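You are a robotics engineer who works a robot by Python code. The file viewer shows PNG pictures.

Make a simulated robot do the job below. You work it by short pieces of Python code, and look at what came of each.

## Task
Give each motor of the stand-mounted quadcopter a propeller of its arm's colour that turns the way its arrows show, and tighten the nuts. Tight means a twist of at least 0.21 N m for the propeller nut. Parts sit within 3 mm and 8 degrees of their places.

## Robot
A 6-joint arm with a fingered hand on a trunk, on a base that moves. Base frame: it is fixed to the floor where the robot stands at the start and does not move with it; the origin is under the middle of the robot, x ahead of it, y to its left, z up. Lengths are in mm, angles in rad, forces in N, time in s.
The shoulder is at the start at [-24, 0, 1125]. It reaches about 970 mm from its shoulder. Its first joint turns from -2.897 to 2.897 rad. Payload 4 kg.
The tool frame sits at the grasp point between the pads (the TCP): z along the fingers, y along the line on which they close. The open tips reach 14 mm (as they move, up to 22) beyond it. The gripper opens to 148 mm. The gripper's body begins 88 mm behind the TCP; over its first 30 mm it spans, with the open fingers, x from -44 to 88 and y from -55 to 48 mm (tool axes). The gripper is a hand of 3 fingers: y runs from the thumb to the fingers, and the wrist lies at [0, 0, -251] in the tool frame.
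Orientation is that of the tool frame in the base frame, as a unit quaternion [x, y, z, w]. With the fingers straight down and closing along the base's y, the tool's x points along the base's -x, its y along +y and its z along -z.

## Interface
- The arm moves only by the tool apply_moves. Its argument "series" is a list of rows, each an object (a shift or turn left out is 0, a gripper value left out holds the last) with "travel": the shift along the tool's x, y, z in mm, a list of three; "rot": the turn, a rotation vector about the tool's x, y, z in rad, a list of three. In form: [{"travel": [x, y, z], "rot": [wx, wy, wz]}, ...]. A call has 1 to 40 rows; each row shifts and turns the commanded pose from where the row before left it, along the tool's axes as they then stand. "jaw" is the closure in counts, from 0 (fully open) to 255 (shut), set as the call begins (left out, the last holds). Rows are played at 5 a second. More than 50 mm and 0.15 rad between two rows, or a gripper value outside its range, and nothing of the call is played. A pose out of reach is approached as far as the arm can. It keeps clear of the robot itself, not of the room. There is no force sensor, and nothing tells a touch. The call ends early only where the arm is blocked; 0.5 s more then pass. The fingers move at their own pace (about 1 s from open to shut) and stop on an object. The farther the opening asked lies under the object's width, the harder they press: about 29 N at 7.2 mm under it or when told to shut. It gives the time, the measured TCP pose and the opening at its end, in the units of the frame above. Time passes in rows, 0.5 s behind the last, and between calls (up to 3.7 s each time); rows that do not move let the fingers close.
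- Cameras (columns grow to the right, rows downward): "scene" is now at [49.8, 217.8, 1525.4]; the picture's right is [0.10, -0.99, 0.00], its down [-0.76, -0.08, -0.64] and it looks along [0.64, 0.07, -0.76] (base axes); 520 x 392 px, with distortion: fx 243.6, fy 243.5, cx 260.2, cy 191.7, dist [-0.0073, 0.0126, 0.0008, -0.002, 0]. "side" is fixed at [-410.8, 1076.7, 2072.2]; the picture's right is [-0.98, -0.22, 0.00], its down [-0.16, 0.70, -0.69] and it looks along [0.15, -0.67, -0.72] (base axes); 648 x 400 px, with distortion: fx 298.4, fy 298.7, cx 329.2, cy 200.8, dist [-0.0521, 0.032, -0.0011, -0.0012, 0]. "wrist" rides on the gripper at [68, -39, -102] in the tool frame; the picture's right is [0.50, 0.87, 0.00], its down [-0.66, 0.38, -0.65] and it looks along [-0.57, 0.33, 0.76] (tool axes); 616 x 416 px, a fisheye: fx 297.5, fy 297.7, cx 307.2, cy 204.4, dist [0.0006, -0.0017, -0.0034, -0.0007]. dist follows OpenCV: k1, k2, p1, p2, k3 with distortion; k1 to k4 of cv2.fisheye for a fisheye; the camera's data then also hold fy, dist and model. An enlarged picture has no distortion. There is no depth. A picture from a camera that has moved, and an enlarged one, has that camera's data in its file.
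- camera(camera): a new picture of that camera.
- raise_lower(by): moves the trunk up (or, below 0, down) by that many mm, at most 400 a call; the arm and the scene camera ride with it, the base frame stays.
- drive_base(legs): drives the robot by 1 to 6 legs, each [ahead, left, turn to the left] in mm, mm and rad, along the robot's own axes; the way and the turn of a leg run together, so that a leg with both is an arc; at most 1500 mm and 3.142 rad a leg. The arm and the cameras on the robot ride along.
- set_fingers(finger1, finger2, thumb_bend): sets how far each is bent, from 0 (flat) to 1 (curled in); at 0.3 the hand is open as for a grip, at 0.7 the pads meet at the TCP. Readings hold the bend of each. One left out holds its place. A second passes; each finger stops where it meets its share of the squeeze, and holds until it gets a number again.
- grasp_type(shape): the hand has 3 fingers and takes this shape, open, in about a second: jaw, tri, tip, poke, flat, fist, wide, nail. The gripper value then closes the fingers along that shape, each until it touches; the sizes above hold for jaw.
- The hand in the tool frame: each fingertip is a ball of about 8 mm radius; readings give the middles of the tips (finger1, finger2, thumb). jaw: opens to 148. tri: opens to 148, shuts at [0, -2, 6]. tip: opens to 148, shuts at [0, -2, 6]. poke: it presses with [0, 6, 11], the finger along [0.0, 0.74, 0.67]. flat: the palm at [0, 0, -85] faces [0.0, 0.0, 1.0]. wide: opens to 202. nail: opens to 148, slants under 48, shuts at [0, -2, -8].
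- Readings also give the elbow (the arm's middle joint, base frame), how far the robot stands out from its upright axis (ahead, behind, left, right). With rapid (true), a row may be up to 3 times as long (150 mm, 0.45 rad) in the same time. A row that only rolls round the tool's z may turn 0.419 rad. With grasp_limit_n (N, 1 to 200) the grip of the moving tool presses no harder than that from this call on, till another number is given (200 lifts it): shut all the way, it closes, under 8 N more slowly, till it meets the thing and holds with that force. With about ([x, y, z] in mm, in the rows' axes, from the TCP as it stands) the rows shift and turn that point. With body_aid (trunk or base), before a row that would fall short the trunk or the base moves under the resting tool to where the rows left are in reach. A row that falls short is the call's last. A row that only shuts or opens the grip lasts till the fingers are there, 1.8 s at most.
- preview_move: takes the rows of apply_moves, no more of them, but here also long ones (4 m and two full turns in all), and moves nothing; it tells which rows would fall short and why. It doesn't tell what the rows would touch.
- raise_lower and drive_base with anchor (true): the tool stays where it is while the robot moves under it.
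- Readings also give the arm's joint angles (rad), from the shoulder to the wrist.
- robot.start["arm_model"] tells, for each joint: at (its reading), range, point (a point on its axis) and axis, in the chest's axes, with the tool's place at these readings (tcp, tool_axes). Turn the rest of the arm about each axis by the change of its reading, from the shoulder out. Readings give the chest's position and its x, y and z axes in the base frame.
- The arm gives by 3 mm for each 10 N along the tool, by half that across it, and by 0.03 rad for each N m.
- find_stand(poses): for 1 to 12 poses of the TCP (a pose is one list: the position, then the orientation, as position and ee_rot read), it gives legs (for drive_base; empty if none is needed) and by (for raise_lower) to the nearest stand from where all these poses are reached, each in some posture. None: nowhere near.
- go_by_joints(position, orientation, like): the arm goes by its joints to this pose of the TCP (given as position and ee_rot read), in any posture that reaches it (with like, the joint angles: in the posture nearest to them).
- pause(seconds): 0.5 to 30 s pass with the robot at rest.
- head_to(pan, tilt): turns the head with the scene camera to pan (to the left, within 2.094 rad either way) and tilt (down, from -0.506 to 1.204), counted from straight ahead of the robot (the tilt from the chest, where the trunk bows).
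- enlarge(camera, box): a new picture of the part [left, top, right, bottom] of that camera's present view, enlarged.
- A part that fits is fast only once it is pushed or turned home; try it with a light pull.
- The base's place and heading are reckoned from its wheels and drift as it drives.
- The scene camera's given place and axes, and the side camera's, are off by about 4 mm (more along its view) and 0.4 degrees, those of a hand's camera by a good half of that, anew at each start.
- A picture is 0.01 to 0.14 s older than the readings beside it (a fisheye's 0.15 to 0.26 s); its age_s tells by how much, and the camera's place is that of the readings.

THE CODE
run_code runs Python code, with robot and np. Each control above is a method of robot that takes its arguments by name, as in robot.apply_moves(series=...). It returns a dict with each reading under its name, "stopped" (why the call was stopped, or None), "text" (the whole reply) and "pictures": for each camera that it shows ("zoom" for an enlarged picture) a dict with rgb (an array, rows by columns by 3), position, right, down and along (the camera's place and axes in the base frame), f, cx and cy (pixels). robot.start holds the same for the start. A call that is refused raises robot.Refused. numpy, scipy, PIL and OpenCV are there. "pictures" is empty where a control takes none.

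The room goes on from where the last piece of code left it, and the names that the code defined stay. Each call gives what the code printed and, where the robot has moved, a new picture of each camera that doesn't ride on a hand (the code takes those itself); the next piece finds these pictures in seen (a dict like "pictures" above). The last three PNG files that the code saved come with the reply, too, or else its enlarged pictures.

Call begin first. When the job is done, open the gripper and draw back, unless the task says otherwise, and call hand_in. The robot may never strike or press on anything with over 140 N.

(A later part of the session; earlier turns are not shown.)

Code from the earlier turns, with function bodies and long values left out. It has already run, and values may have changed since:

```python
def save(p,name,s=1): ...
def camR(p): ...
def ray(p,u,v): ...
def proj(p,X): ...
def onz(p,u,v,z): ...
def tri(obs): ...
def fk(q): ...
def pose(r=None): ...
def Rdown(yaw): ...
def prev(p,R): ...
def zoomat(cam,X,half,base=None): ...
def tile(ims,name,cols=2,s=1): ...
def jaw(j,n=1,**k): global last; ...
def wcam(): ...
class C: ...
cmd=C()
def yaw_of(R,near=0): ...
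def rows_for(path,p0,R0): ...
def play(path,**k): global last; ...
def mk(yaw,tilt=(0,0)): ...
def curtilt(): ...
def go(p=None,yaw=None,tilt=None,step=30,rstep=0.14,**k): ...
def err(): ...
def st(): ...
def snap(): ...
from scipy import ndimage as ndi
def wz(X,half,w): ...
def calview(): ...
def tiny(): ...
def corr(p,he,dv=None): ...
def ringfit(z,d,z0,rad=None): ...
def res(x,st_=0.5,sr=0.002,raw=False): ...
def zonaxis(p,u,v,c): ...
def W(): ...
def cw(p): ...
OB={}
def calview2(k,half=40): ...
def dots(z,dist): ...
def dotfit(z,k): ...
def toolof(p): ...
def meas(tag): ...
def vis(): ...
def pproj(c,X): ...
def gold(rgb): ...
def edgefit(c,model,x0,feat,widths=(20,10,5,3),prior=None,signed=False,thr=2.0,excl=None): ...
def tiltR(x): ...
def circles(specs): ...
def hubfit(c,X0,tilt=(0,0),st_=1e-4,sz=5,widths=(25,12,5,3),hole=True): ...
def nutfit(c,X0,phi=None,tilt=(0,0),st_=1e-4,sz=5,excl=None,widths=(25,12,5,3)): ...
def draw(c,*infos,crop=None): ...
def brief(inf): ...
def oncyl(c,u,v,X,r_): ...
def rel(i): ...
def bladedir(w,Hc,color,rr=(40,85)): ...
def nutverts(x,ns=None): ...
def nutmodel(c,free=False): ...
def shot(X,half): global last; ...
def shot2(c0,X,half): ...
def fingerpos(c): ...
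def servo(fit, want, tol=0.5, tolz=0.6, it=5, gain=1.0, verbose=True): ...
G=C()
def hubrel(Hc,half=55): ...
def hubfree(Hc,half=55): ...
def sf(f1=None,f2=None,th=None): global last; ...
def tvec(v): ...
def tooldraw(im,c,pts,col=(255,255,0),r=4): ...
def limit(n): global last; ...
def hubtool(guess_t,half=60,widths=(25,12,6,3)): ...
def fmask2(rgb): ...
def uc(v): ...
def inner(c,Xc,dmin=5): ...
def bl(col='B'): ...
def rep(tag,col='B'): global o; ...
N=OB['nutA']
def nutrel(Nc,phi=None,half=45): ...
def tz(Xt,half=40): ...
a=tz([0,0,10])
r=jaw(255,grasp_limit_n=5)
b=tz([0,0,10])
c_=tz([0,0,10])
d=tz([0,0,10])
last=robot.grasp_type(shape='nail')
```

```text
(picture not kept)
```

```python
tiny()
def hubz(k='Ocw'):
    c=shot(OB[k],45); xx,inf=hubfit(c,OB[k],widths=(35,15,6,3)); G.c=c; return xx[:3]-c['tool'][0],inf['n']
print(cmd.p,hubz(),last['fingertips'])
for i in range(3):
    go(cmd.p+[0,0,-1]); print(cmd.p,hubz(),last['fingertips'])
a=shot2(G.c,N-[0,0,3],70)
tile([a,G.c['w']],'t.png')
```

```text
[729.23 153.59 827.12] (array([-56.65,   5.85,   7.94]), 82) [[18.1, 9.7, -7.9], [-18.8, 9.8, -8.1], [-0.1, -21.0, -8.3]]
[729.23 153.59 826.12] (array([-57.07,   6.25,   8.8 ]), 88) [[18.1, 9.7, -7.9], [-18.8, 9.8, -8.1], [-0.1, -21.0, -8.3]]
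[729.23 153.59 825.12] (array([-57.17,   6.48,   9.26]), 87) [[18.1, 9.7, -7.9], [-18.8, 9.8, -8.1], [-0.1, -21.0, -8.3]]
[729.23 153.59 824.12] (array([-57.14,   6.55,   8.96]), 89) [[18.1, 9.7, -7.9], [-16.4, 9.7, -8.1], [0.3, -20.3, -8.2]]
at 451 s; pictures: scene, side, t.png
```

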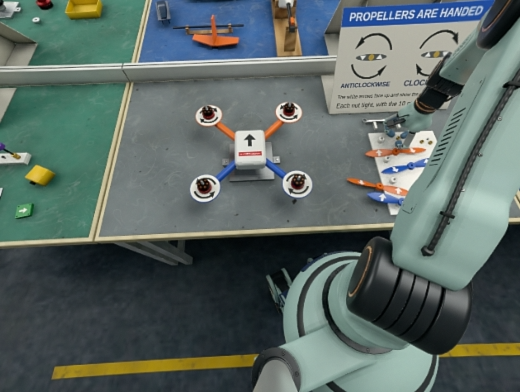

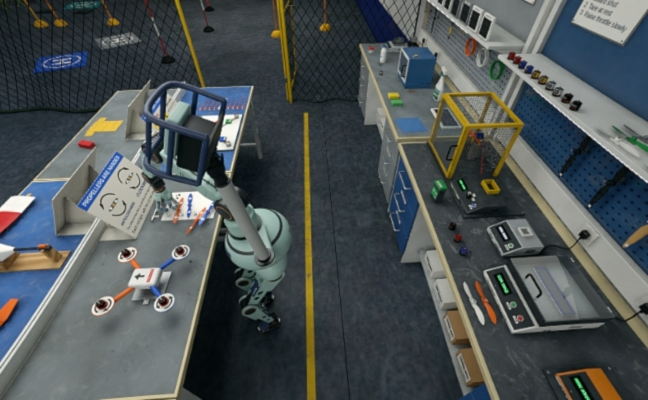

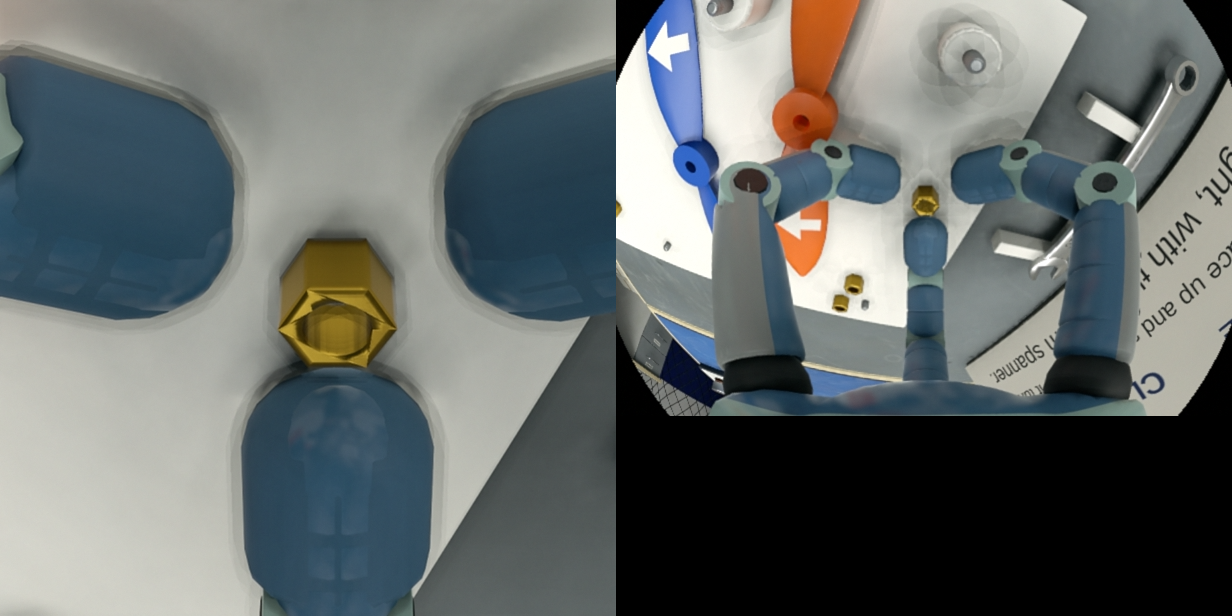

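```python
tiny()
go(cmd.p+[0,0.0,1]); a=tz([0,0,-4])
r=jaw(255,grasp_limit_n=5); print(r['opening'],r['fingertips']); b=tz([0,0,-4]); print(last['opening'],last['fingertips'],hubz())
go(cmd.p+[0,0,5]); c_=tz([0,0,-4]); print(last['opening'],last['fingertips'],hubz())
last=robot.pause(seconds=4); d=tz([0,0,-4]); print(last['opening'],last['fingertips'])
tile([i['rgb'][100:516,100:516] for i in (a,b,c_,d)],'t.png',4,0.8)
```

```text
12.7 [[12.7, 6.5, -7.9], [-11.4, 7.1, -7.3], [-0.6, -12.4, -8.1]]
8.9 [[9.7, 6.0, -8.6], [-8.4, 5.6, -9.4], [0.0, -11.6, -8.9]] (array([-57.01,   6.66,  10.12]), 87)
8.8 [[10.2, 5.5, -8.6], [-8.9, 4.9, -8.3], [0.3, -11.8, -9.1]] (array([-57.15,   6.54,   5.82]), 105)
8.8 [[10.2, 5.5, -8.6], [-8.9, 4.9, -8.3], [0.3, -11.8, -9.1]]
at 460 s; pictures: scene, side, t.png
```

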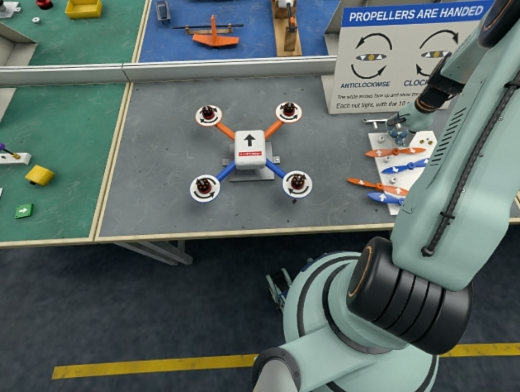

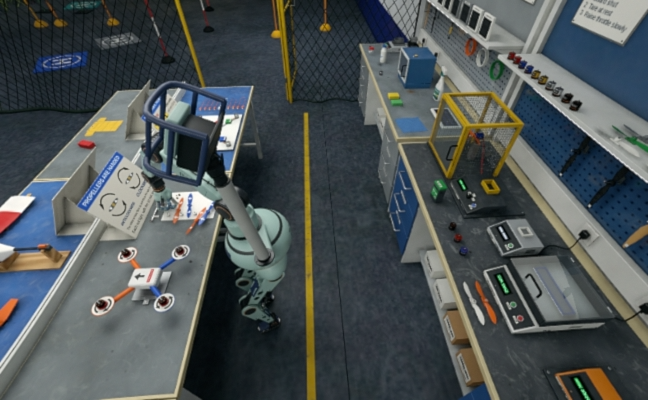

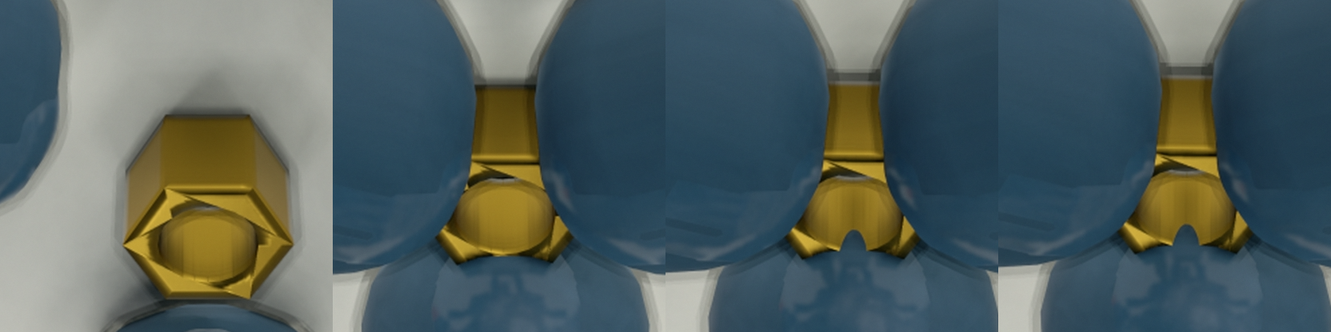

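```python
tiny()
def fixed(box=(268,150,348,230)):
    global last
    last=robot.pause(seconds=0.5); w=wcam(); w['tcp']=pose(); w['q']=last['joint angles']
    z=robot.enlarge(camera='wrist',box=list(box))['pictures']['zoom']; z['tcp']=w['tcp']; c=cw(z); c['tool']=toolof(w); c['w']=w; G.c=c; return c
def goldstats(c):
    g=gold(c['rgb'])>0.5; g=ndi.binary_opening(g,iterations=2); yy,xx_=np.nonzero(g)
    return (len(yy),round(xx_.mean(),1),round(yy.mean(),1),yy.min(),yy.max()) if len(yy) else None
ims=[]
for i in range(4):
    c=fixed(); print(last['time_s'],goldstats(c),last['opening']); ims.append(c['rgb'][100:516,100:516]); last=robot.pause(seconds=10)
tile([ims[0],ims[-1]],'t.png',2,1)
```

```text
460.8 (19944, np.float64(322.5), np.float64(379.6), np.int64(252), np.int64(474)) 8.5
471.3 (17923, np.float64(316.1), np.float64(382.4), np.int64(258), np.int64(474)) 8.9
481.8 (18327, np.float64(319.2), np.float64(373.5), np.int64(252), np.int64(469)) 8.2
492.3 (18417, np.float64(319.3), np.float64(384.8), np.int64(261), np.int64(477)) 8.5
at 502 s; pictures: scene, side, t.png
```

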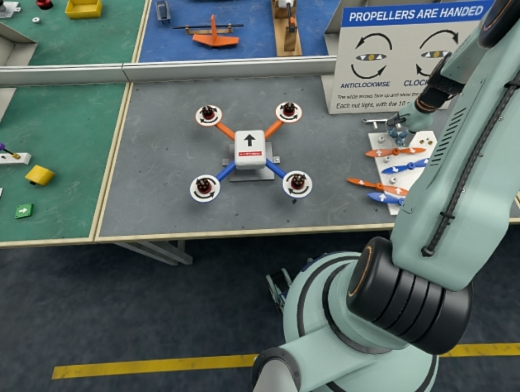

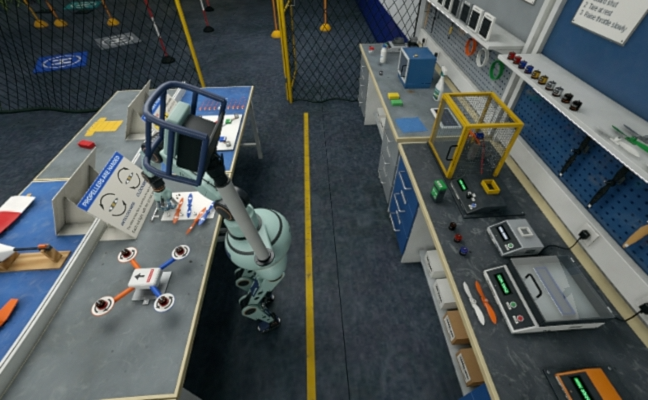

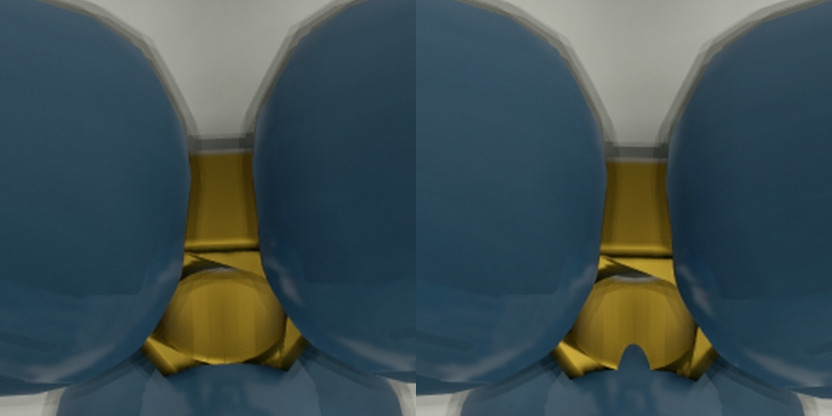

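```python
tiny()
go(cmd.p+[0,0,-3.5]); print(hubz()); jaw(212); go(cmd.p+[0,0,12],step=6); print(nutrel(N,0.6)(),G.x)
go(cmd.p+[0,0,50]); jaw(190); print(last['opening'],last['fingertips'])
H=np.array([490.3,149.3,851.]); go([H[0],H[1],890],-0.9); c=shot(H,55); ph,_=bladedir(c['w'],H,'B'); print(ph)
# clockwise propeller: fingers at phi-45 (leading side), phi-165, phi+75
cands=[np.radians(ph-105+0+180*k) for k in (-1,0)]; cands=[np.radians(ph+45+180*k) for k in (-2,-1)]; print(cands)
yw=cands[1]; go(H+[0,0,12],yw); servo(hubrel(H),[0,0,-10],it=3,tol=0.6); print(bladedir(G.c['w'],H,'B'))
tile([draw(G.c,G.inf),G.c['w']],'t.png')
```

```text
(array([-57.12,   6.47,   8.88]), 101)
[-0.31  0.62 -3.68] [729.6  154.88 834.18   0.    -0.     0.61]
36.4 [[23.0, 13.5, -8.2], [-23.1, 12.1, -8.4], [-0.4, -27.4, -7.3]]
89.0
[np.float64(-3.944444109507185), np.float64(-0.8028514559173916)]
  servo 0 err [-2.03  0.44 -1.73] cmd [490.3 149.3 863. ]
  servo 1 err [ 0.29 -0.16  0.46] cmd [488.27 149.74 861.27]
(93.0, np.float64(0.7944300116519133))
at 512 s; pictures: scene, side, t.png
```

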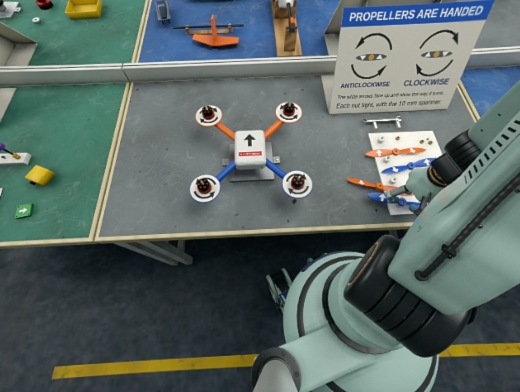

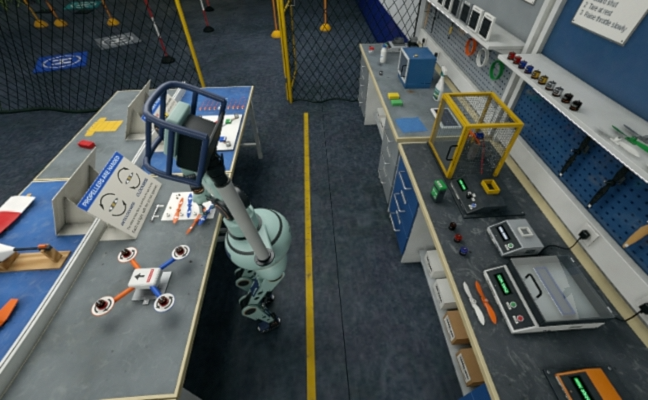

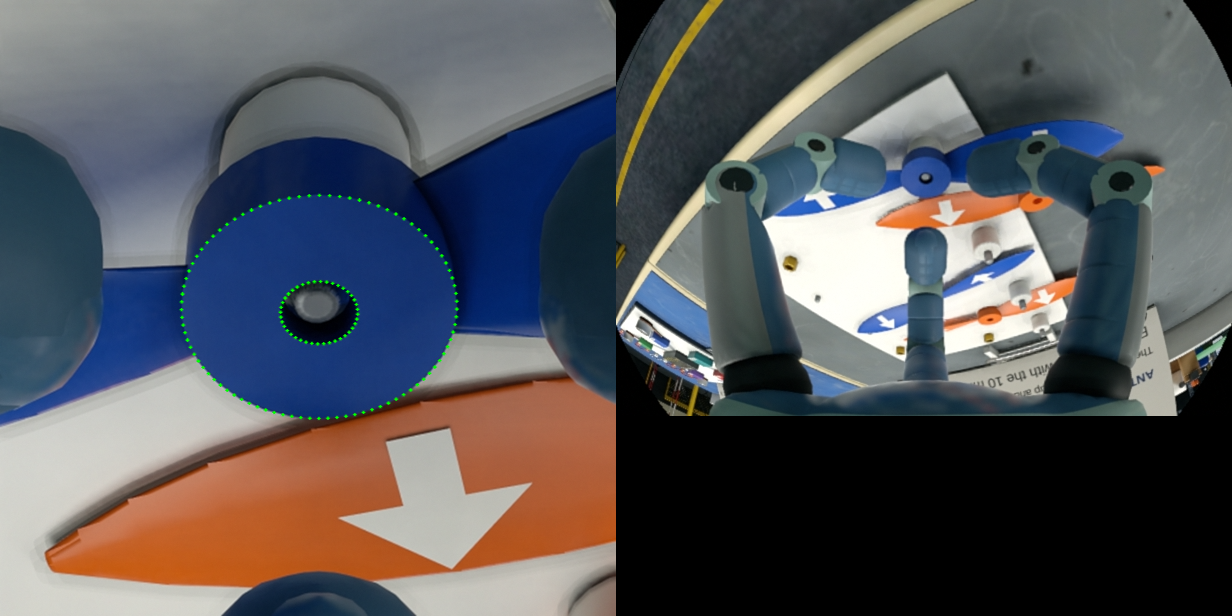

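```python
tiny()
jaw(200); print(last['opening'],last['fingertips'])
go(cmd.p+[0,0,-11],step=6)
for i in range(9):
    rel,tl,b=hubfree(H); print('%.1f'%cmd.p[2],rel,tl,b,bladedir(G.c['w'],H,'B')[0])
    if np.linalg.norm(tl)>1.5: break
    go(cmd.p+[0,0,-1])
tile([draw(G.c,G.inf)],'t.png',1)
```

```text
31.6 [[20.3, 12.7, -8.8], [-19.8, 11.2, -9.2], [0.6, -23.3, -7.7]]
850.3 [ 0.66 -0.88  0.66] [-0.12  0.02] n 111/130 rms 0.38 92.0
849.3 [ 0.56 -0.83  1.78] [-0.09  0.08] n 112/130 rms 0.37 91.0
848.3 [ 0.55 -0.84  2.78] [-0.07  0.13] n 109/130 rms 0.38 91.0
847.3 [ 0.62 -0.87  3.6 ] [-0.11  0.08] n 110/130 rms 0.38 91.0
846.3 [ 0.66 -0.47  4.97] [-2.74  0.02] n 117/130 rms 0.38 92.0
at 518 s; pictures: scene, side, t.png
```

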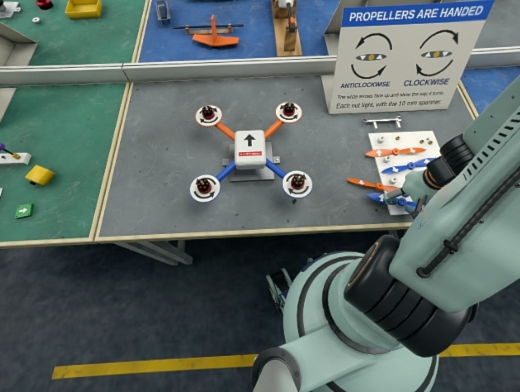

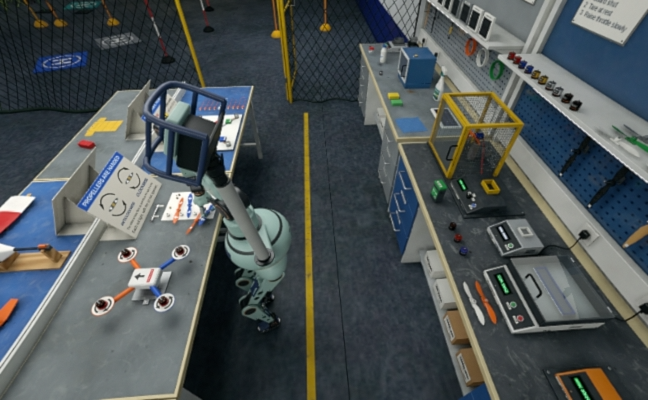

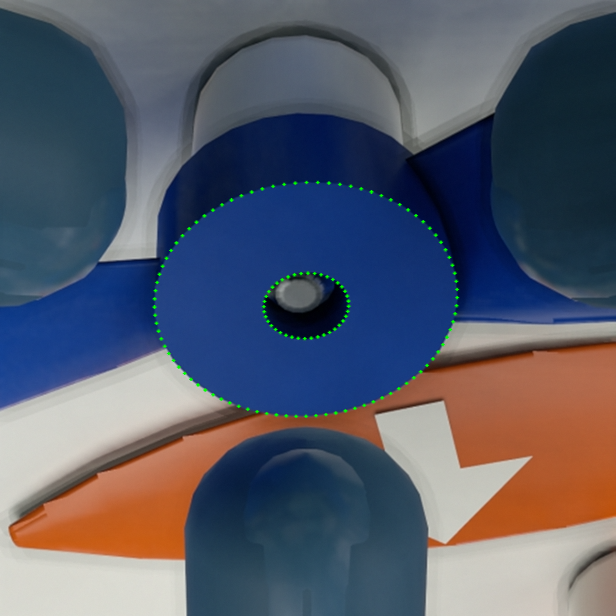

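```python
tiny()
go(cmd.p+[0.5,-0.6,0]); o=[np.array([0,0,-5.])]
def rep(tag,col='B'):
    global o
    o=hubtool(o[0]); print(tag,uc(o[0]),o[1],o[2][:8],'blade %.0f'%bl(col),last['opening'],np.hypot(*np.array(last['fingertips'])[:,:2].T),np.array(last['fingertips'])[:,2])
rep('start'); ims=[]
for j in (206,212,218):
    jaw(j); rep(j); ims.append(draw(G.c,G.inf,crop=210))
go(cmd.p+[0,0,3]); o=(o[0]+[0,0,1.5],); rep('lifted'); ims.append(draw(G.c,G.inf,crop=210))
tile(ims,'t.png',4,0.75)
```

```text
start [-0.16 -0.65 -4.95] [-2.87 -0.04] n 113/13 blade -72 31.5 [24.05 24.3  23.7 ] [-8.4 -8.  -7.7]
206 [-0.26 -0.73 -5.01] [-3.2  -0.02] n 110/13 blade -72 28.3 [21.19 22.09 22.  ] [-8.2 -7.9 -8.1]
212 [-0.33 -0.59 -4.99] [-4.42 -0.2 ] n 114/13 blade -70 24.3 [20.24 20.64 21.3 ] [-8.8 -7.4 -7.7]
218 [-0.14 -0.73 -4.69] [-1.65  0.44] n 81/130 blade -71 21.0 [16.98 17.8  17.6 ] [-8.9 -9.6 -8.8]
lifted [-0.48 -1.09 -1.33] [0.   0.18] n 94/130 blade -71 21.9 [18.2  17.94 18.9 ] [-8.1 -7.7 -7.8]
at 524 s; pictures: scene, side, t.png
```

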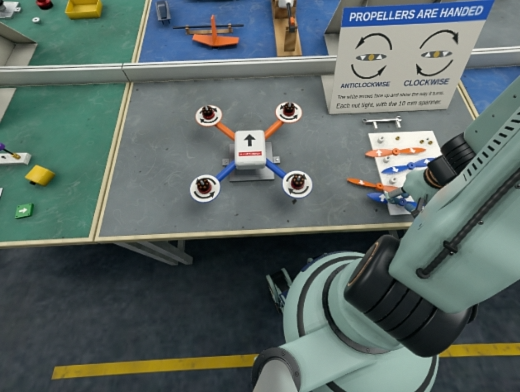

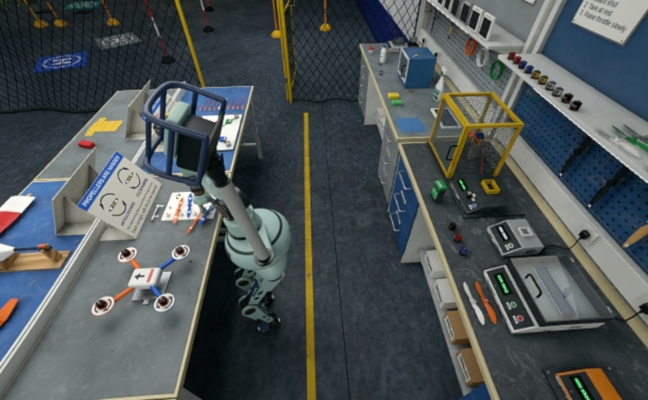

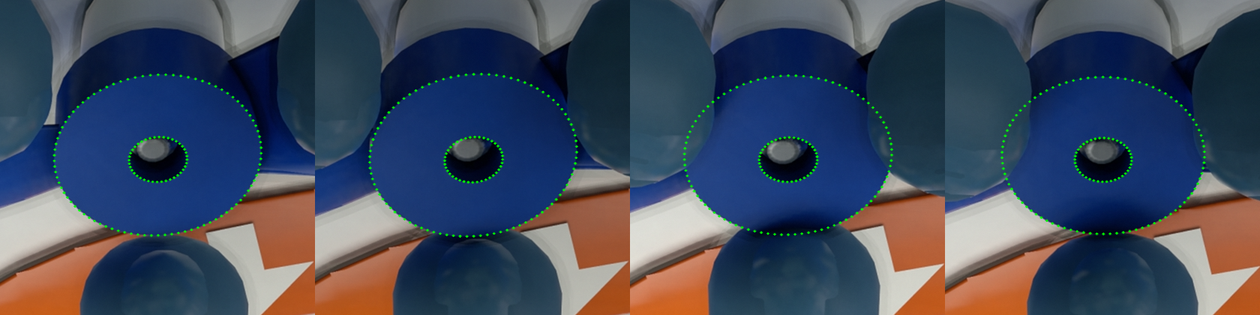

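```python
tiny()
jaw(203); go(cmd.p+[0,0,-4]); o=(np.array([-0.3,-0.8,-5.5]),); rep('start'); ims=[]
jaw(255,grasp_limit_n=5); rep('shut'); rep('shut'); ims.append(draw(G.c,G.inf,crop=210))
go(cmd.p+[0,0,3]); o=(o[0]+[0,0,1.5],); rep('lifted'); ims.append(draw(G.c,G.inf,crop=210))
last=robot.pause(seconds=3); rep('later'); ims.append(draw(G.c,G.inf,crop=210))
tile(ims,'t.png',3,0.9)
```

```text
start [ 0.34  0.85 -7.1 ] [-10.77   0.03] n 114/13 blade -67 29.0 [22.24 22.78 23.9 ] [-7.7 -8.  -8.3]
shut [-0.63  0.22 -6.01] [-12.51   0.82] n 77/130 blade -66 18.9 [15.12 16.64 18.3 ] [-9.3 -7.6 -8.5]
shut [ 0.14  0.42 -6.72] [-11.57  -0.64] n 66/130 blade -62 18.0 [15.35 16.64 18.3 ] [-9.2 -7.6 -8.5]
lifted [ 1.55 -0.84 -5.  ] [-7.47 -9.55] n 66/130 blade -62 17.7 [15.38 14.79 17.9 ] [-9.2 -8.  -8.6]
later [ 1.48 -0.76 -4.9 ] [-7.39 -9.56] n 65/130 blade -62 17.7 [15.38 15.06 17.9 ] [-9.2 -8.  -8.6]
at 532 s; pictures: scene, side, t.png
```

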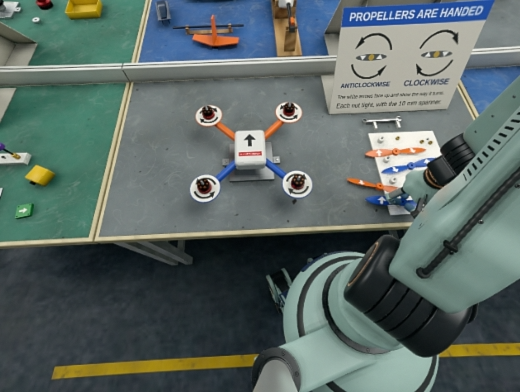

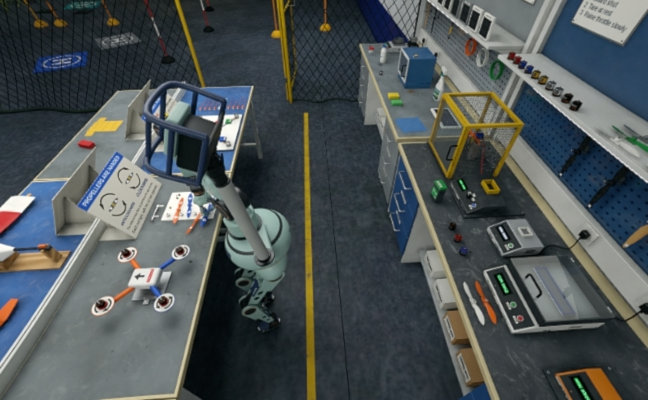

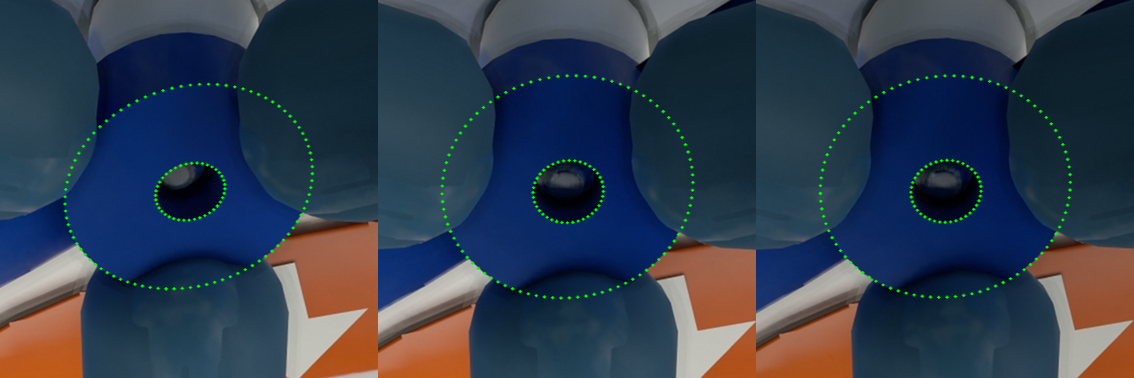

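```python
tiny()
go(cmd.p+[0,0,-1]); jaw(190); go(cmd.p+[0,0,10],step=5); print(*hubfree(H)); go(cmd.p+[0,0,40]); last=robot.grasp_type(shape='jaw'); jaw(170)
def ft(n=1): return np.array(last['fingertips'])
for b in (0.64,0.66,0.67,0.68,0.69):
    sf(b,b,0.55); sf(b,b,0.55); print(b,last['bend'],ft().ravel())
c=shot(H,55); ph,_=bladedir(c['w'],H,'B'); print(ph,np.degrees(cmd.yaw))
tile([c['w']],'t.png',1)
```

```text
[-0.53 -0.32 -6.12] [-0.12 -0.02] n 110/130 rms 0.38
0.64 [0.63, 0.63, 0.56] [ 16.7  10.    5.7 -17.2  10.2   6.1  -0.5 -34.8   5.8]
0.66 [0.66, 0.66, 0.56] [ 13.7   7.8   6.2 -13.4   7.8   5.9  -0.5 -34.8   5.8]
0.67 [0.67, 0.67, 0.56] [ 11.9   7.4   5.7 -11.8   7.    5.8  -0.5 -34.8   5.8]
0.68 [0.68, 0.68, 0.56] [ 10.2   5.8   6.2  -9.7   6.    6.4  -0.5 -34.8   5.8]
0.69 [0.69, 0.69, 0.56] [  8.9   4.4   5.8  -8.    4.8   6.   -0.5 -34.8   5.8]
97.0 -46.0
at 549 s; pictures: scene, side, t.png
```

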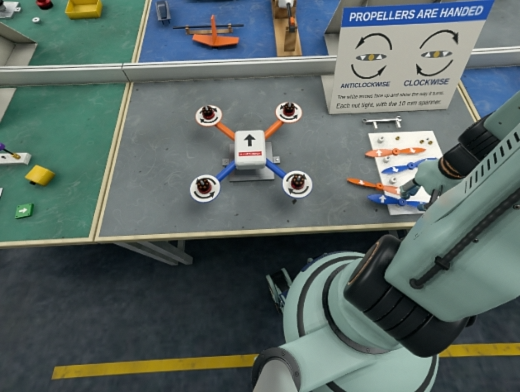

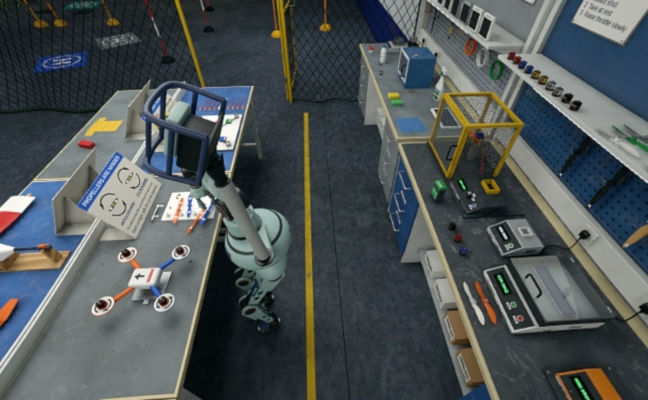

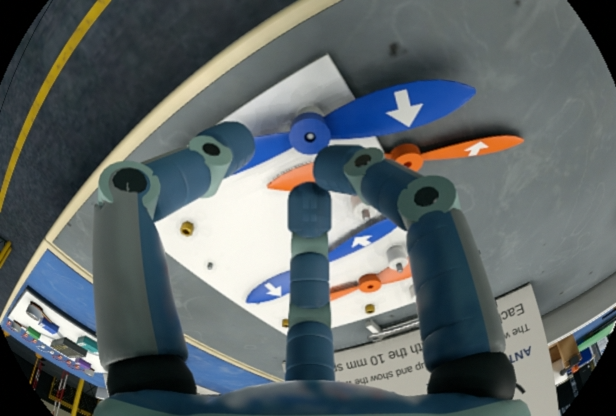

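```python
tiny()
sf(0.62,0.62,0.54); sf(0.68,0.68,0.54); print(ft().ravel())
go(None,np.radians(-94)); go(H-tvec([0,-14,0])+[0,0,20]); servo(hubrel(H),tvec([0,-14,18]),tol=0.7,it=3); print(bladedir(G.c['w'],H,'B'))
def bl(col='B'):
    return (bladedir(G.c['w'],G.x[:3],col)[0]-np.degrees(cmd.yaw)+90)%180-90
def rep(tag,col='B'):
    global o
    o=hubtool(o[0]); print(tag,o[0],o[1],o[2][:8],'blade %.0f'%bl(col),np.hypot(*ft()[:,:2].T),ft()[:,2])
    return o[0]
go(cmd.p+[0,0,-14],step=5); o=(np.array([0,-14,4.]),); rep('down'); a=draw(G.c,G.inf,crop=230)
go(cmd.p+tvec([o[0][0],o[0][1]+10.3,0])); o=(np.array([0,-10.3,4.]),); rep('near'); b=draw(G.c,G.inf,crop=230)
tile([a,b],'t.png',2)
```

```text
[ 11.    5.4   5.7 -10.    5.7   6.4   0.2 -36.3   5.9]
  servo 0 err [-2.22 -0.6  -1.29] cmd [504.27 148.32 871.  ]
  servo 1 err [ 0.46 -0.09  0.36] cmd [502.04 147.72 869.71]
(93.0, np.float64(1.2137458270547594))
down [  0.26 -13.52   4.09] [-0.25  0.04] n 99/130 blade 7 [12.46 11.51 36.3 ] [5.8 6.4 5.9]
near [  0.27 -10.46   4.14] [-0.07  0.09] n 109/13 blade 7 [12.46 11.51 36.3 ] [5.8 6.4 5.9]
at 557 s; pictures: scene, side, t.png
```

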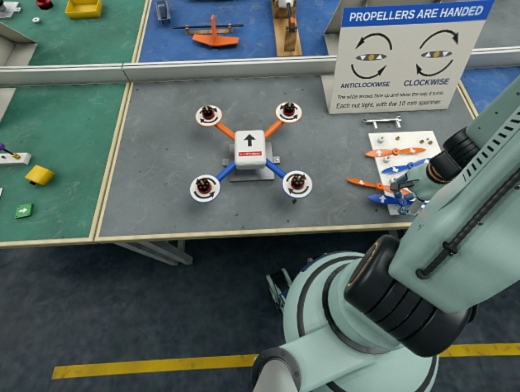

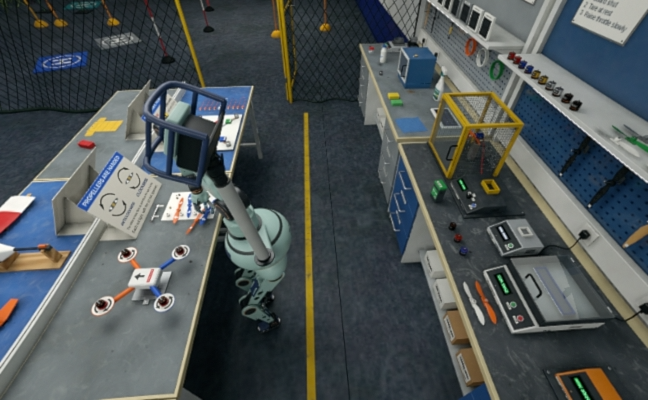

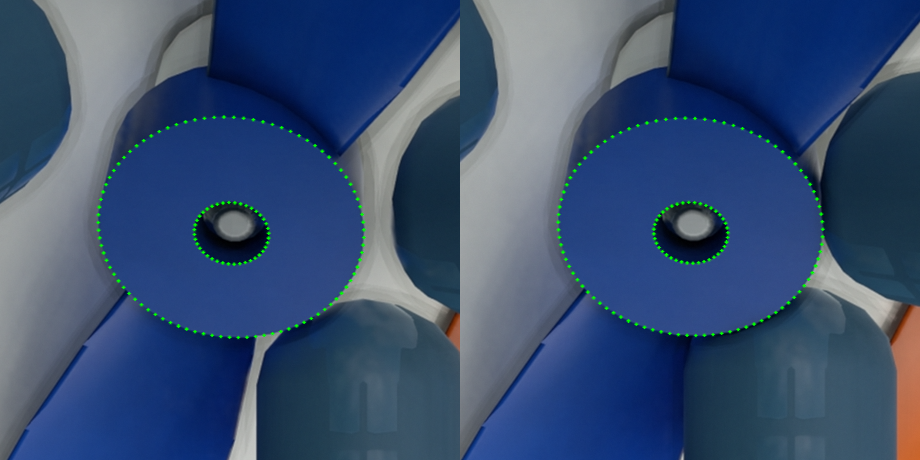

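```python
tiny()
go(cmd.p+tvec([0,-1,0])); rep('in')
for b in (0.58,0.59,0.60,0.61):
    sf(None,None,b); rep('thumb %.2f'%b)
a=draw(G.c,G.inf,crop=230)
go(cmd.p+[0,0,3]); o=(o[0]+[0,0,1],); rep('lifted')
last=robot.pause(seconds=4); rep('later'); b=draw(G.c,G.inf,crop=230)
tile([a,b],'t.png',2)
```

```text
in [ 0.53 -9.45  4.11] [-0.14 -0.01] n 95/130 blade 7 [12.46 11.51 36.3 ] [5.8 6.4 5.9]
thumb 0.58 [ 0.52 -9.48  4.11] [-0.14 -0.01] n 92/130 blade 7 [12.46 11.51 32.8 ] [5.8 6.4 6.2]
thumb 0.59 [ 0.58 -9.51  4.02] [-0.06  0.02] n 92/130 blade 7 [12.46 11.51 27.9 ] [5.8 6.4 5.8]
thumb 0.60 [ 0.55 -9.03  4.13] [-0.17  0.02] n 82/130 blade 7 [11.73 11.51 27.2 ] [5.7 6.4 6. ]
thumb 0.61 [ 0.45 -8.99  3.86] [0.12 0.2 ] n 84/130 blade 6 [12.04 12.41 26.  ] [6.1 6.2 6.9]
lifted [ 0.41 -8.81  3.72] [0.18 0.83] n 80/130 blade 5 [12.04 12.41 26.  ] [6.1 6.2 6.9]
later [ 0.42 -8.8   3.69] [0.33 0.78] n 83/130 blade 5 [12.04 12.41 26.  ] [6.1 6.2 6.9]
at 570 s; pictures: scene, side, t.png
```

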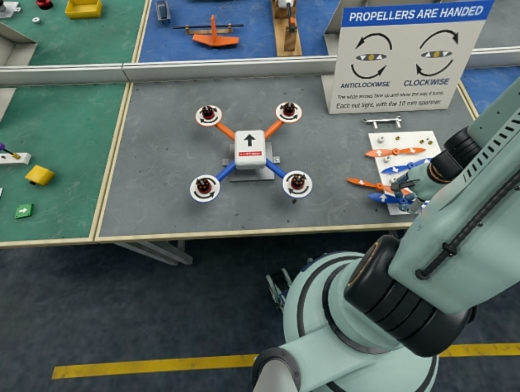

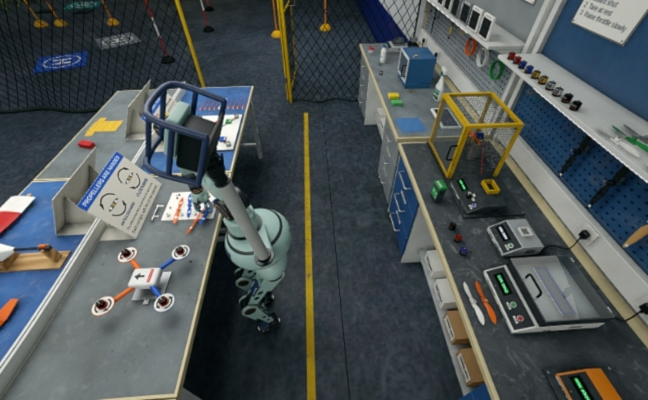

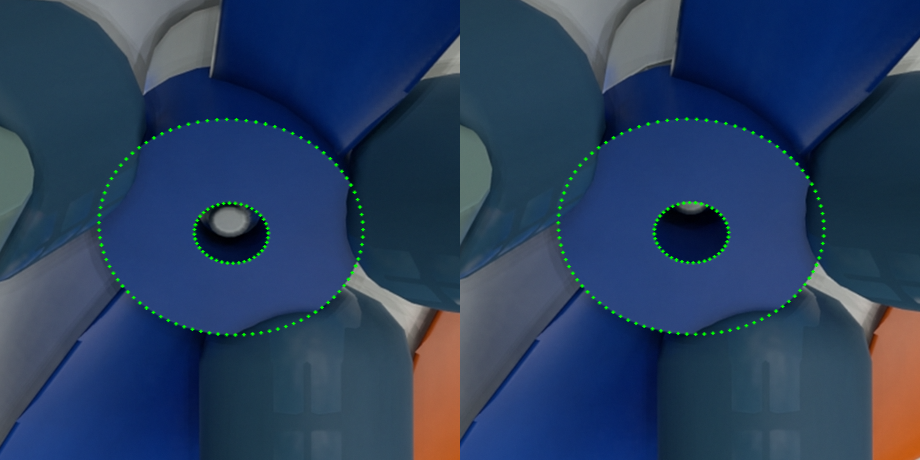

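```python
tiny()
for target in (6.6,7.6):
    go(cmd.p+[0,0,-3]); sf(None,None,0.57); rep('released')
    for i in range(3):
        if abs(o[0][2]-target)<0.45: break
        go(cmd.p+[0,0,target-o[0][2]]); o=(np.r_[o[0][:2],target],); rep(' set')
    sf(None,None,0.59); sf(None,None,0.61); rep('closed')
    go(cmd.p+[0,0,3]); o=(o[0]+[0,0,1],); rep('lifted')
    last=robot.pause(seconds=4); rep('later')
    if o[0][2]>target+1.5: break
```

```text
released [ 0.7  -9.87  4.09] [-0.07 -0.03] n 96/130 blade 9 [10.71 12.09 34.1 ] [4.7 7.  6.2]
 set [ 0.58 -9.87  6.27] [-0.15  0.03] n 91/130 blade 9 [10.71 12.09 34.1 ] [4.7 7.  6.2]
closed [-6.96 -5.37 18.96] [-12.36   6.03] n 34/130 blade 12 [12.68 12.21 26.8 ] [7.1 6.4 6.2]
lifted [ 0.73 -7.85  8.01] [-0.33 11.25] n 86/130 blade 11 [11.21 11.96 24.5 ] [6.3 5.5 4.8]
later [ 0.43 -8.77  9.6 ] [-0.13  0.09] n 86/130 blade 16 [11.21 11.96 26.  ] [6.3 5.5 4.7]
at 581 s; pictures: scene, side, t.png
```

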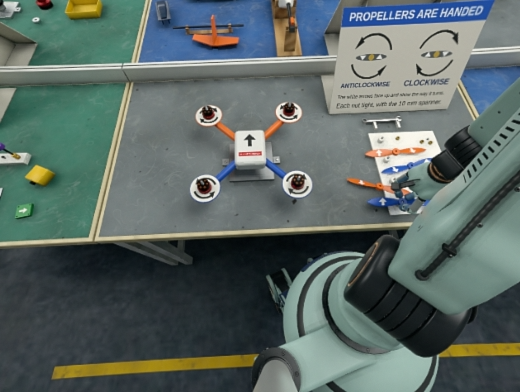

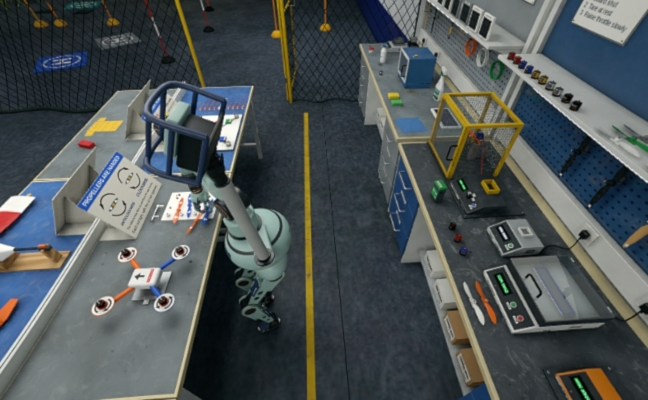

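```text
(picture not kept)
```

```python
tiny()
limit(200)
def trial(target,bends,lift=3):
    global o
    sf(0.68,0.68,0.57); rep(' released')
    for i in range(4):
        if abs(o[0][2]-target)<0.4: break
        go(cmd.p+[0,0,target-o[0][2]]); o=(np.r_[o[0][:2],target],); rep(' set')
    for b in bends: sf(None,None,b)
    o=(np.r_[0.5,-9,o[0][2]],); z0=rep(' closed %s'%(bends,))[2]
    go(cmd.p+[0,0,lift]); o=(o[0]+[0,0,1],); rep(' lifted')
    robot.pause(seconds=4); rep(' later'); ok=o[0][2]<z0+1
    go(cmd.p+[0,0,-lift]); o=(np.r_[0.5,-9.3,z0],); print('==>',target,bends,ok); return ok
go(cmd.p+[0,0,-3]); o=(np.array([0.5,-9.5,6.3]),)
trial(6.3,(0.59,0.60)); trial(6.3,(0.59,0.61))
```

```text
released [ 0.81 -9.76  6.7 ] [-0.14  0.02] n 96/130 blade 5 [11.21 10.99 35.1 ] [6.3 5.6 5.3]
 set [ 0.87 -9.77  6.62] [-0.06  0.11] n 94/130 blade 5 [11.21 10.99 35.1 ] [6.3 5.6 5.3]
 closed (0.59, 0.6) [ 0.96 -9.    6.55] [-0.13  0.16] n 83/130 blade 5 [11.21 10.99 26.8 ] [6.3 5.6 6.5]
 lifted [ 0.62 -9.    9.03] [0.11 0.18] n 85/130 blade 5 [11.21 10.99 26.8 ] [6.3 5.6 6.5]
 later [ 0.68 -9.04  9.  ] [0.02 0.22] n 86/130 blade 5 [11.21 10.99 26.8 ] [6.3 5.6 6.5]
==> 6.3 (0.59, 0.6) False
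 released [ 0.72 -9.07  7.26] [-0.1   0.09] n 92/130 blade 5 [11.21 10.99 33.8 ] [6.3 5.6 6.3]
 set [ 0.89 -9.04  5.43] [-0.01  0.11] n 90/130 blade 5 [11.21 10.99 33.8 ] [6.3 5.6 6.3]
 set [ 0.92 -9.08  6.41] [-0.25 -0.16] n 89/130 blade 5 [11.21 10.99 33.8 ] [6.3 5.6 6.3]
 closed (0.59, 0.61) [ 1.38 -8.25  5.61] [-2.88  4.96] n 69/130 blade 12 [11.37 11.13 24.31] [5.6 6.2 3.3]
 lifted [ 1.71 -8.19  5.64] [-3.49  6.8 ] n 78/130 blade 14 [12.41 11.13 24.31] [6.7 6.2 3.3]
 later [ 1.6  -8.14  5.83] [-3.64  6.74] n 74/130 blade 14 [12.41 11.13 24.31] [6.7 6.2 3.3]
==> 6.3 (0.59, 0.61) True
at 606 s; pictures: scene, side, t.png
```

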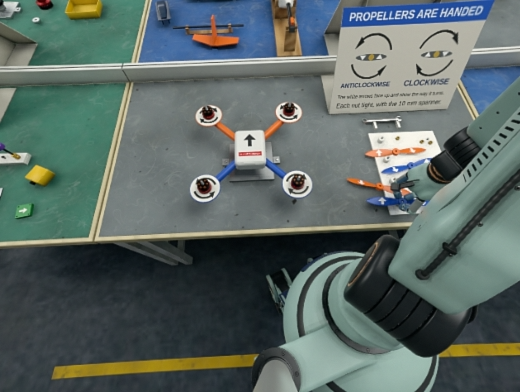

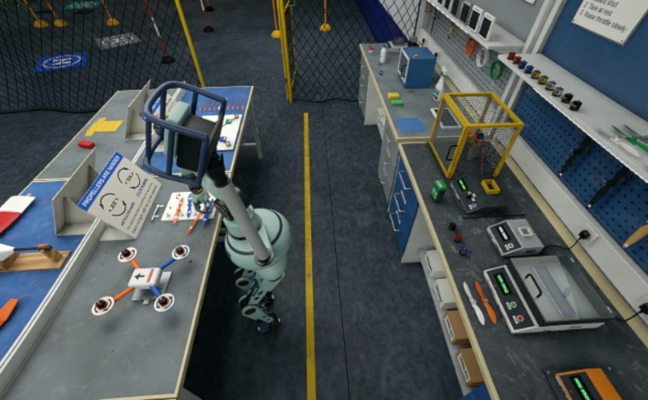

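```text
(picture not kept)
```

```python
tiny()
limit(10); sf(0.68,0.68,0.57); rep('released')
for i in range(4):
    if abs(o[0][2]-4.0)<0.5: break
    go(cmd.p+[0,0,4.0-o[0][2]]); o=(np.r_[o[0][:2],4.0],); rep(' set')
sf(None,None,0.59); sf(None,None,0.61); o=(np.r_[0.7,-8.8,o[0][2]],); z0=rep('closed')[2]
go(cmd.p+[0,0,3]); rep('lifted'); robot.pause(seconds=5); rep('later')
tile([draw(G.c,G.inf,crop=230)],'t.png',1)
```

```text
released [ 0.74 -9.8   6.66] [-0.18  0.23] n 105/13 blade 16 [11.81 11.61 33.5 ] [5.5 5.6 6.5]
 set [ 0.24 -9.32  3.77] [3.   1.92] n 95/130 blade 13 [11.81 11.52 33.5 ] [5.5 7.9 6.5]
closed [ 0.28 -8.22  4.43] [1.42 1.48] n 83/130 blade 9 [12.19 11.78 25.  ] [6.2 6.9 5.6]
lifted [ 0.56 -8.05  5.18] [-1.12  3.33] n 84/130 blade 13 [11.51 12.08 25.  ] [5.5 5.7 5.6]
later [ 0.23 -8.11  4.77] [0.62 3.98] n 81/130 blade 10 [10.84 11.63 23.4 ] [5.3 5.8 7.3]
at 619 s; pictures: scene, side, t.png
```

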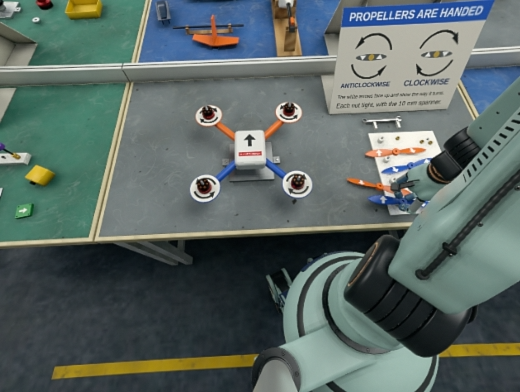

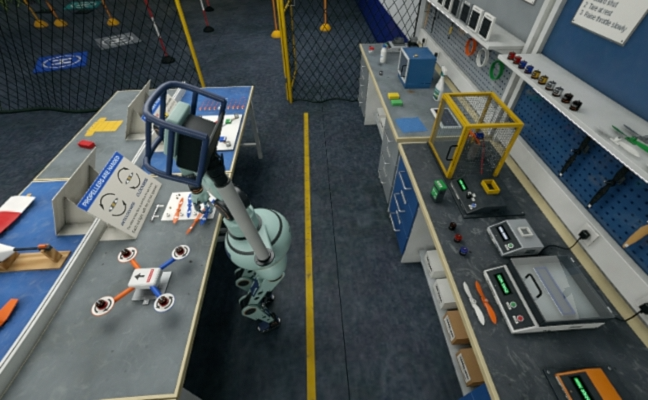

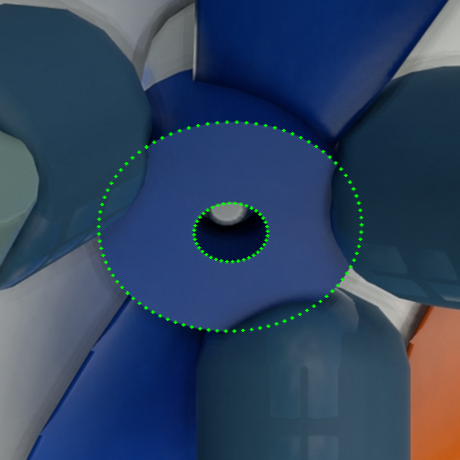

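```python
tiny()
def turn_about(Xt,dyaw,**k):
    Xw=cmd.p+tvec(Xt); y=cmd.yaw+dyaw; n=max(1,int(np.ceil(abs(dyaw)/0.12))); t=curtilt(); y0=cmd.yaw
    play([(Xw-mk(y0+dyaw*i/n,t).apply(Xt),mk(y0+dyaw*i/n,t)) for i in range(1,n+1)],**k); cmd.yaw=y
go(cmd.p+[0,0,-2.5]); sf(None,None,0.57); limit(200); rep('released')
d=bl()-3; turn_about(np.array([0.5,-9,0]),np.radians(d)); rep('turned')
for i in range(4):
    if abs(o[0][2]-3.8)<0.6: break
    go(cmd.p+[0,0,3.8-o[0][2]]); o=(np.r_[o[0][:2],3.8],); rep(' set')
sf(None,None,0.59); sf(None,None,0.61); o=(np.r_[0.7,-8.5,o[0][2]],); z0=rep('closed')[2]
go(cmd.p+[0,0,3]); rep('lifted')
for i in range(3): robot.pause(seconds=4); rep('later')
tile([draw(G.c,G.inf,crop=230)],'t.png',1)
```

```text
released [ 0.95 -9.37  3.75] [0.02 0.07] n 92/130 blade 7 [11.56 11.28 33.8 ] [6.1 6.2 5.8]
turned [ 0.82 -9.29  3.8 ] [-0.13  0.11] n 86/130 blade 5 [11.56 11.28 33.8 ] [6.1 6.2 5.8]
closed [ 0.75 -7.94  3.89] [1.75 2.73] n 75/130 blade 5 [12.07 10.82 25.3 ] [6.2 4.8 6.6]
lifted [ 1.09 -7.44  4.86] [-1.04 11.21] n 76/130 blade 10 [12.2  10.96 25.3 ] [7.5 6.3 5.8]
later [ 0.94 -8.45  5.19] [-2.19  6.57] n 71/130 blade 9 [12.2  11.81 25.3 ] [7.5 5.1 5.8]
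later [ 1.02 -8.46  5.02] [-2.23  6.62] n 69/130 blade 10 [12.2  11.81 25.3 ] [7.5 5.1 5.8]
later [ 1.04 -8.47  4.97] [-2.19  6.61] n 75/130 blade 10 [12.2  11.81 25.3 ] [7.5 5.1 5.8]
at 639 s; pictures: scene, side, t.png
```

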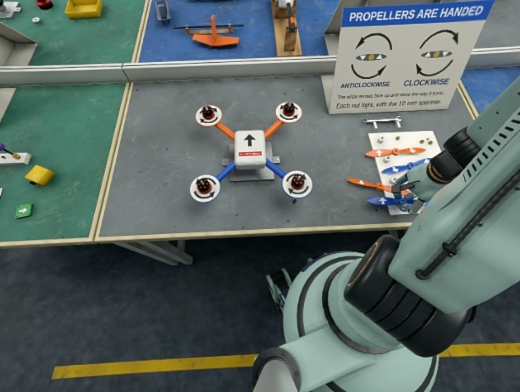

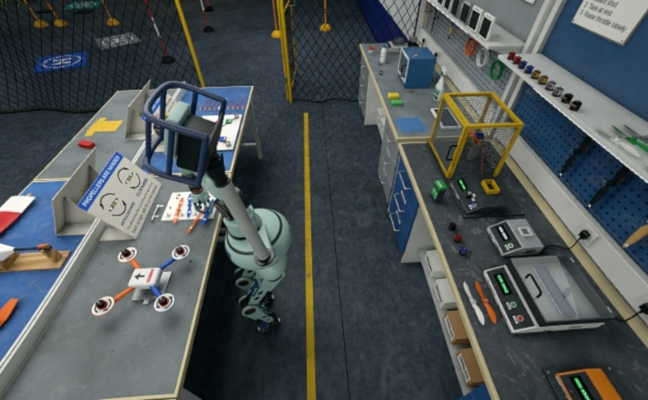

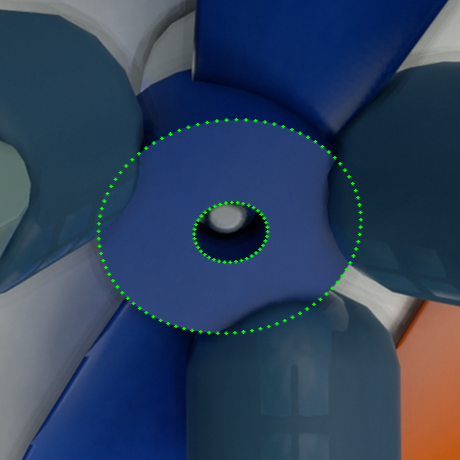

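```python
tiny()
def pinpos(c,hubx,dz=-1.5):
    u,v=pproj(c,hubx[None,:3])[0]; f=c['rgb'].astype(float); yy,xx_=np.mgrid[:616,:616]
    m=(np.hypot(xx_-u,yy-v)<42)&(f.min(2)>0.62*f.max(2))&(f.min(2)>0.8*np.percentile(f.min(2)[np.hypot(xx_-u,yy-v)<42],97))
    X=onz(c,xx_[m].mean(),yy[m].mean(),hubx[2]+dz); p,R=c['tool']; return R.inv().apply(X-p),m.sum()
go(cmd.p+[0,0,-3]); sf(None,None,0.57); rep('released'); print(pinpos(G.c,G.x))
for i in range(3):
    pp_,n=pinpos(G.c,G.x); e=pp_[:2]-[0.6,-8.4]; print('pin',pp_,n)
    if np.linalg.norm(e)<0.45: break
    go(cmd.p+tvec([*np.clip(e,-1.5,1.5),0])); rep(' moved')
sf(None,None,0.59); sf(None,None,0.61); o=(np.r_[0.7,-8.5,o[0][2]],); z0=rep('closed')[2]
go(cmd.p+[0,0,3]); rep('lifted')
for i in range(2): robot.pause(seconds=4); rep('later')
tile([draw(G.c,G.inf,crop=230)],'t.png',1)
```

```text
released [ 0.87 -9.02  3.74] [-0.11  0.17] n 91/130 blade 8 [11.83 11.54 34.  ] [5.6 5.4 6. ]
(array([ 0.15, -8.33,  5.24]), np.int64(582))
pin [ 0.15 -8.33  5.24] 582
 moved [ 1.38 -9.37  3.65] [-0.06  0.02] n 96/130 blade 8 [11.83 11.54 34.  ] [5.6 5.4 6. ]
pin [ 1.17 -8.55  5.15] 582
 moved [ 0.55 -9.12  3.86] [-0.15  0.08] n 93/130 blade 8 [11.83 11.54 34.  ] [5.6 5.4 6. ]
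pin [ 0.12 -8.35  5.36] 583
 moved [ 0.57 -9.11  3.84] [-0.16  0.06] n 98/130 blade 8 [11.83 11.54 34.  ] [5.6 5.4 6. ]
closed [ 0.09 -8.05  3.64] [-0.03  1.41] n 71/130 blade 5 [11.54 13.25 23.81] [6.6 4.7 6.5]
lifted [ 0.29 -7.75  4.16] [2.06 4.51] n 80/130 blade 7 [11.54 12.7  23.81] [6.6 6.3 6.5]
later [ 0.29 -7.74  4.16] [2.03 4.61] n 82/130 blade 7 [11.54 12.61 23.81] [6.6 6.  6.5]
later [ 0.27 -7.74  4.18] [2.02 4.62] n 81/130 blade 7 [11.54 12.61 23.81] [6.6 6.  6.5]
at 657 s; pictures: scene, side, t.png
```

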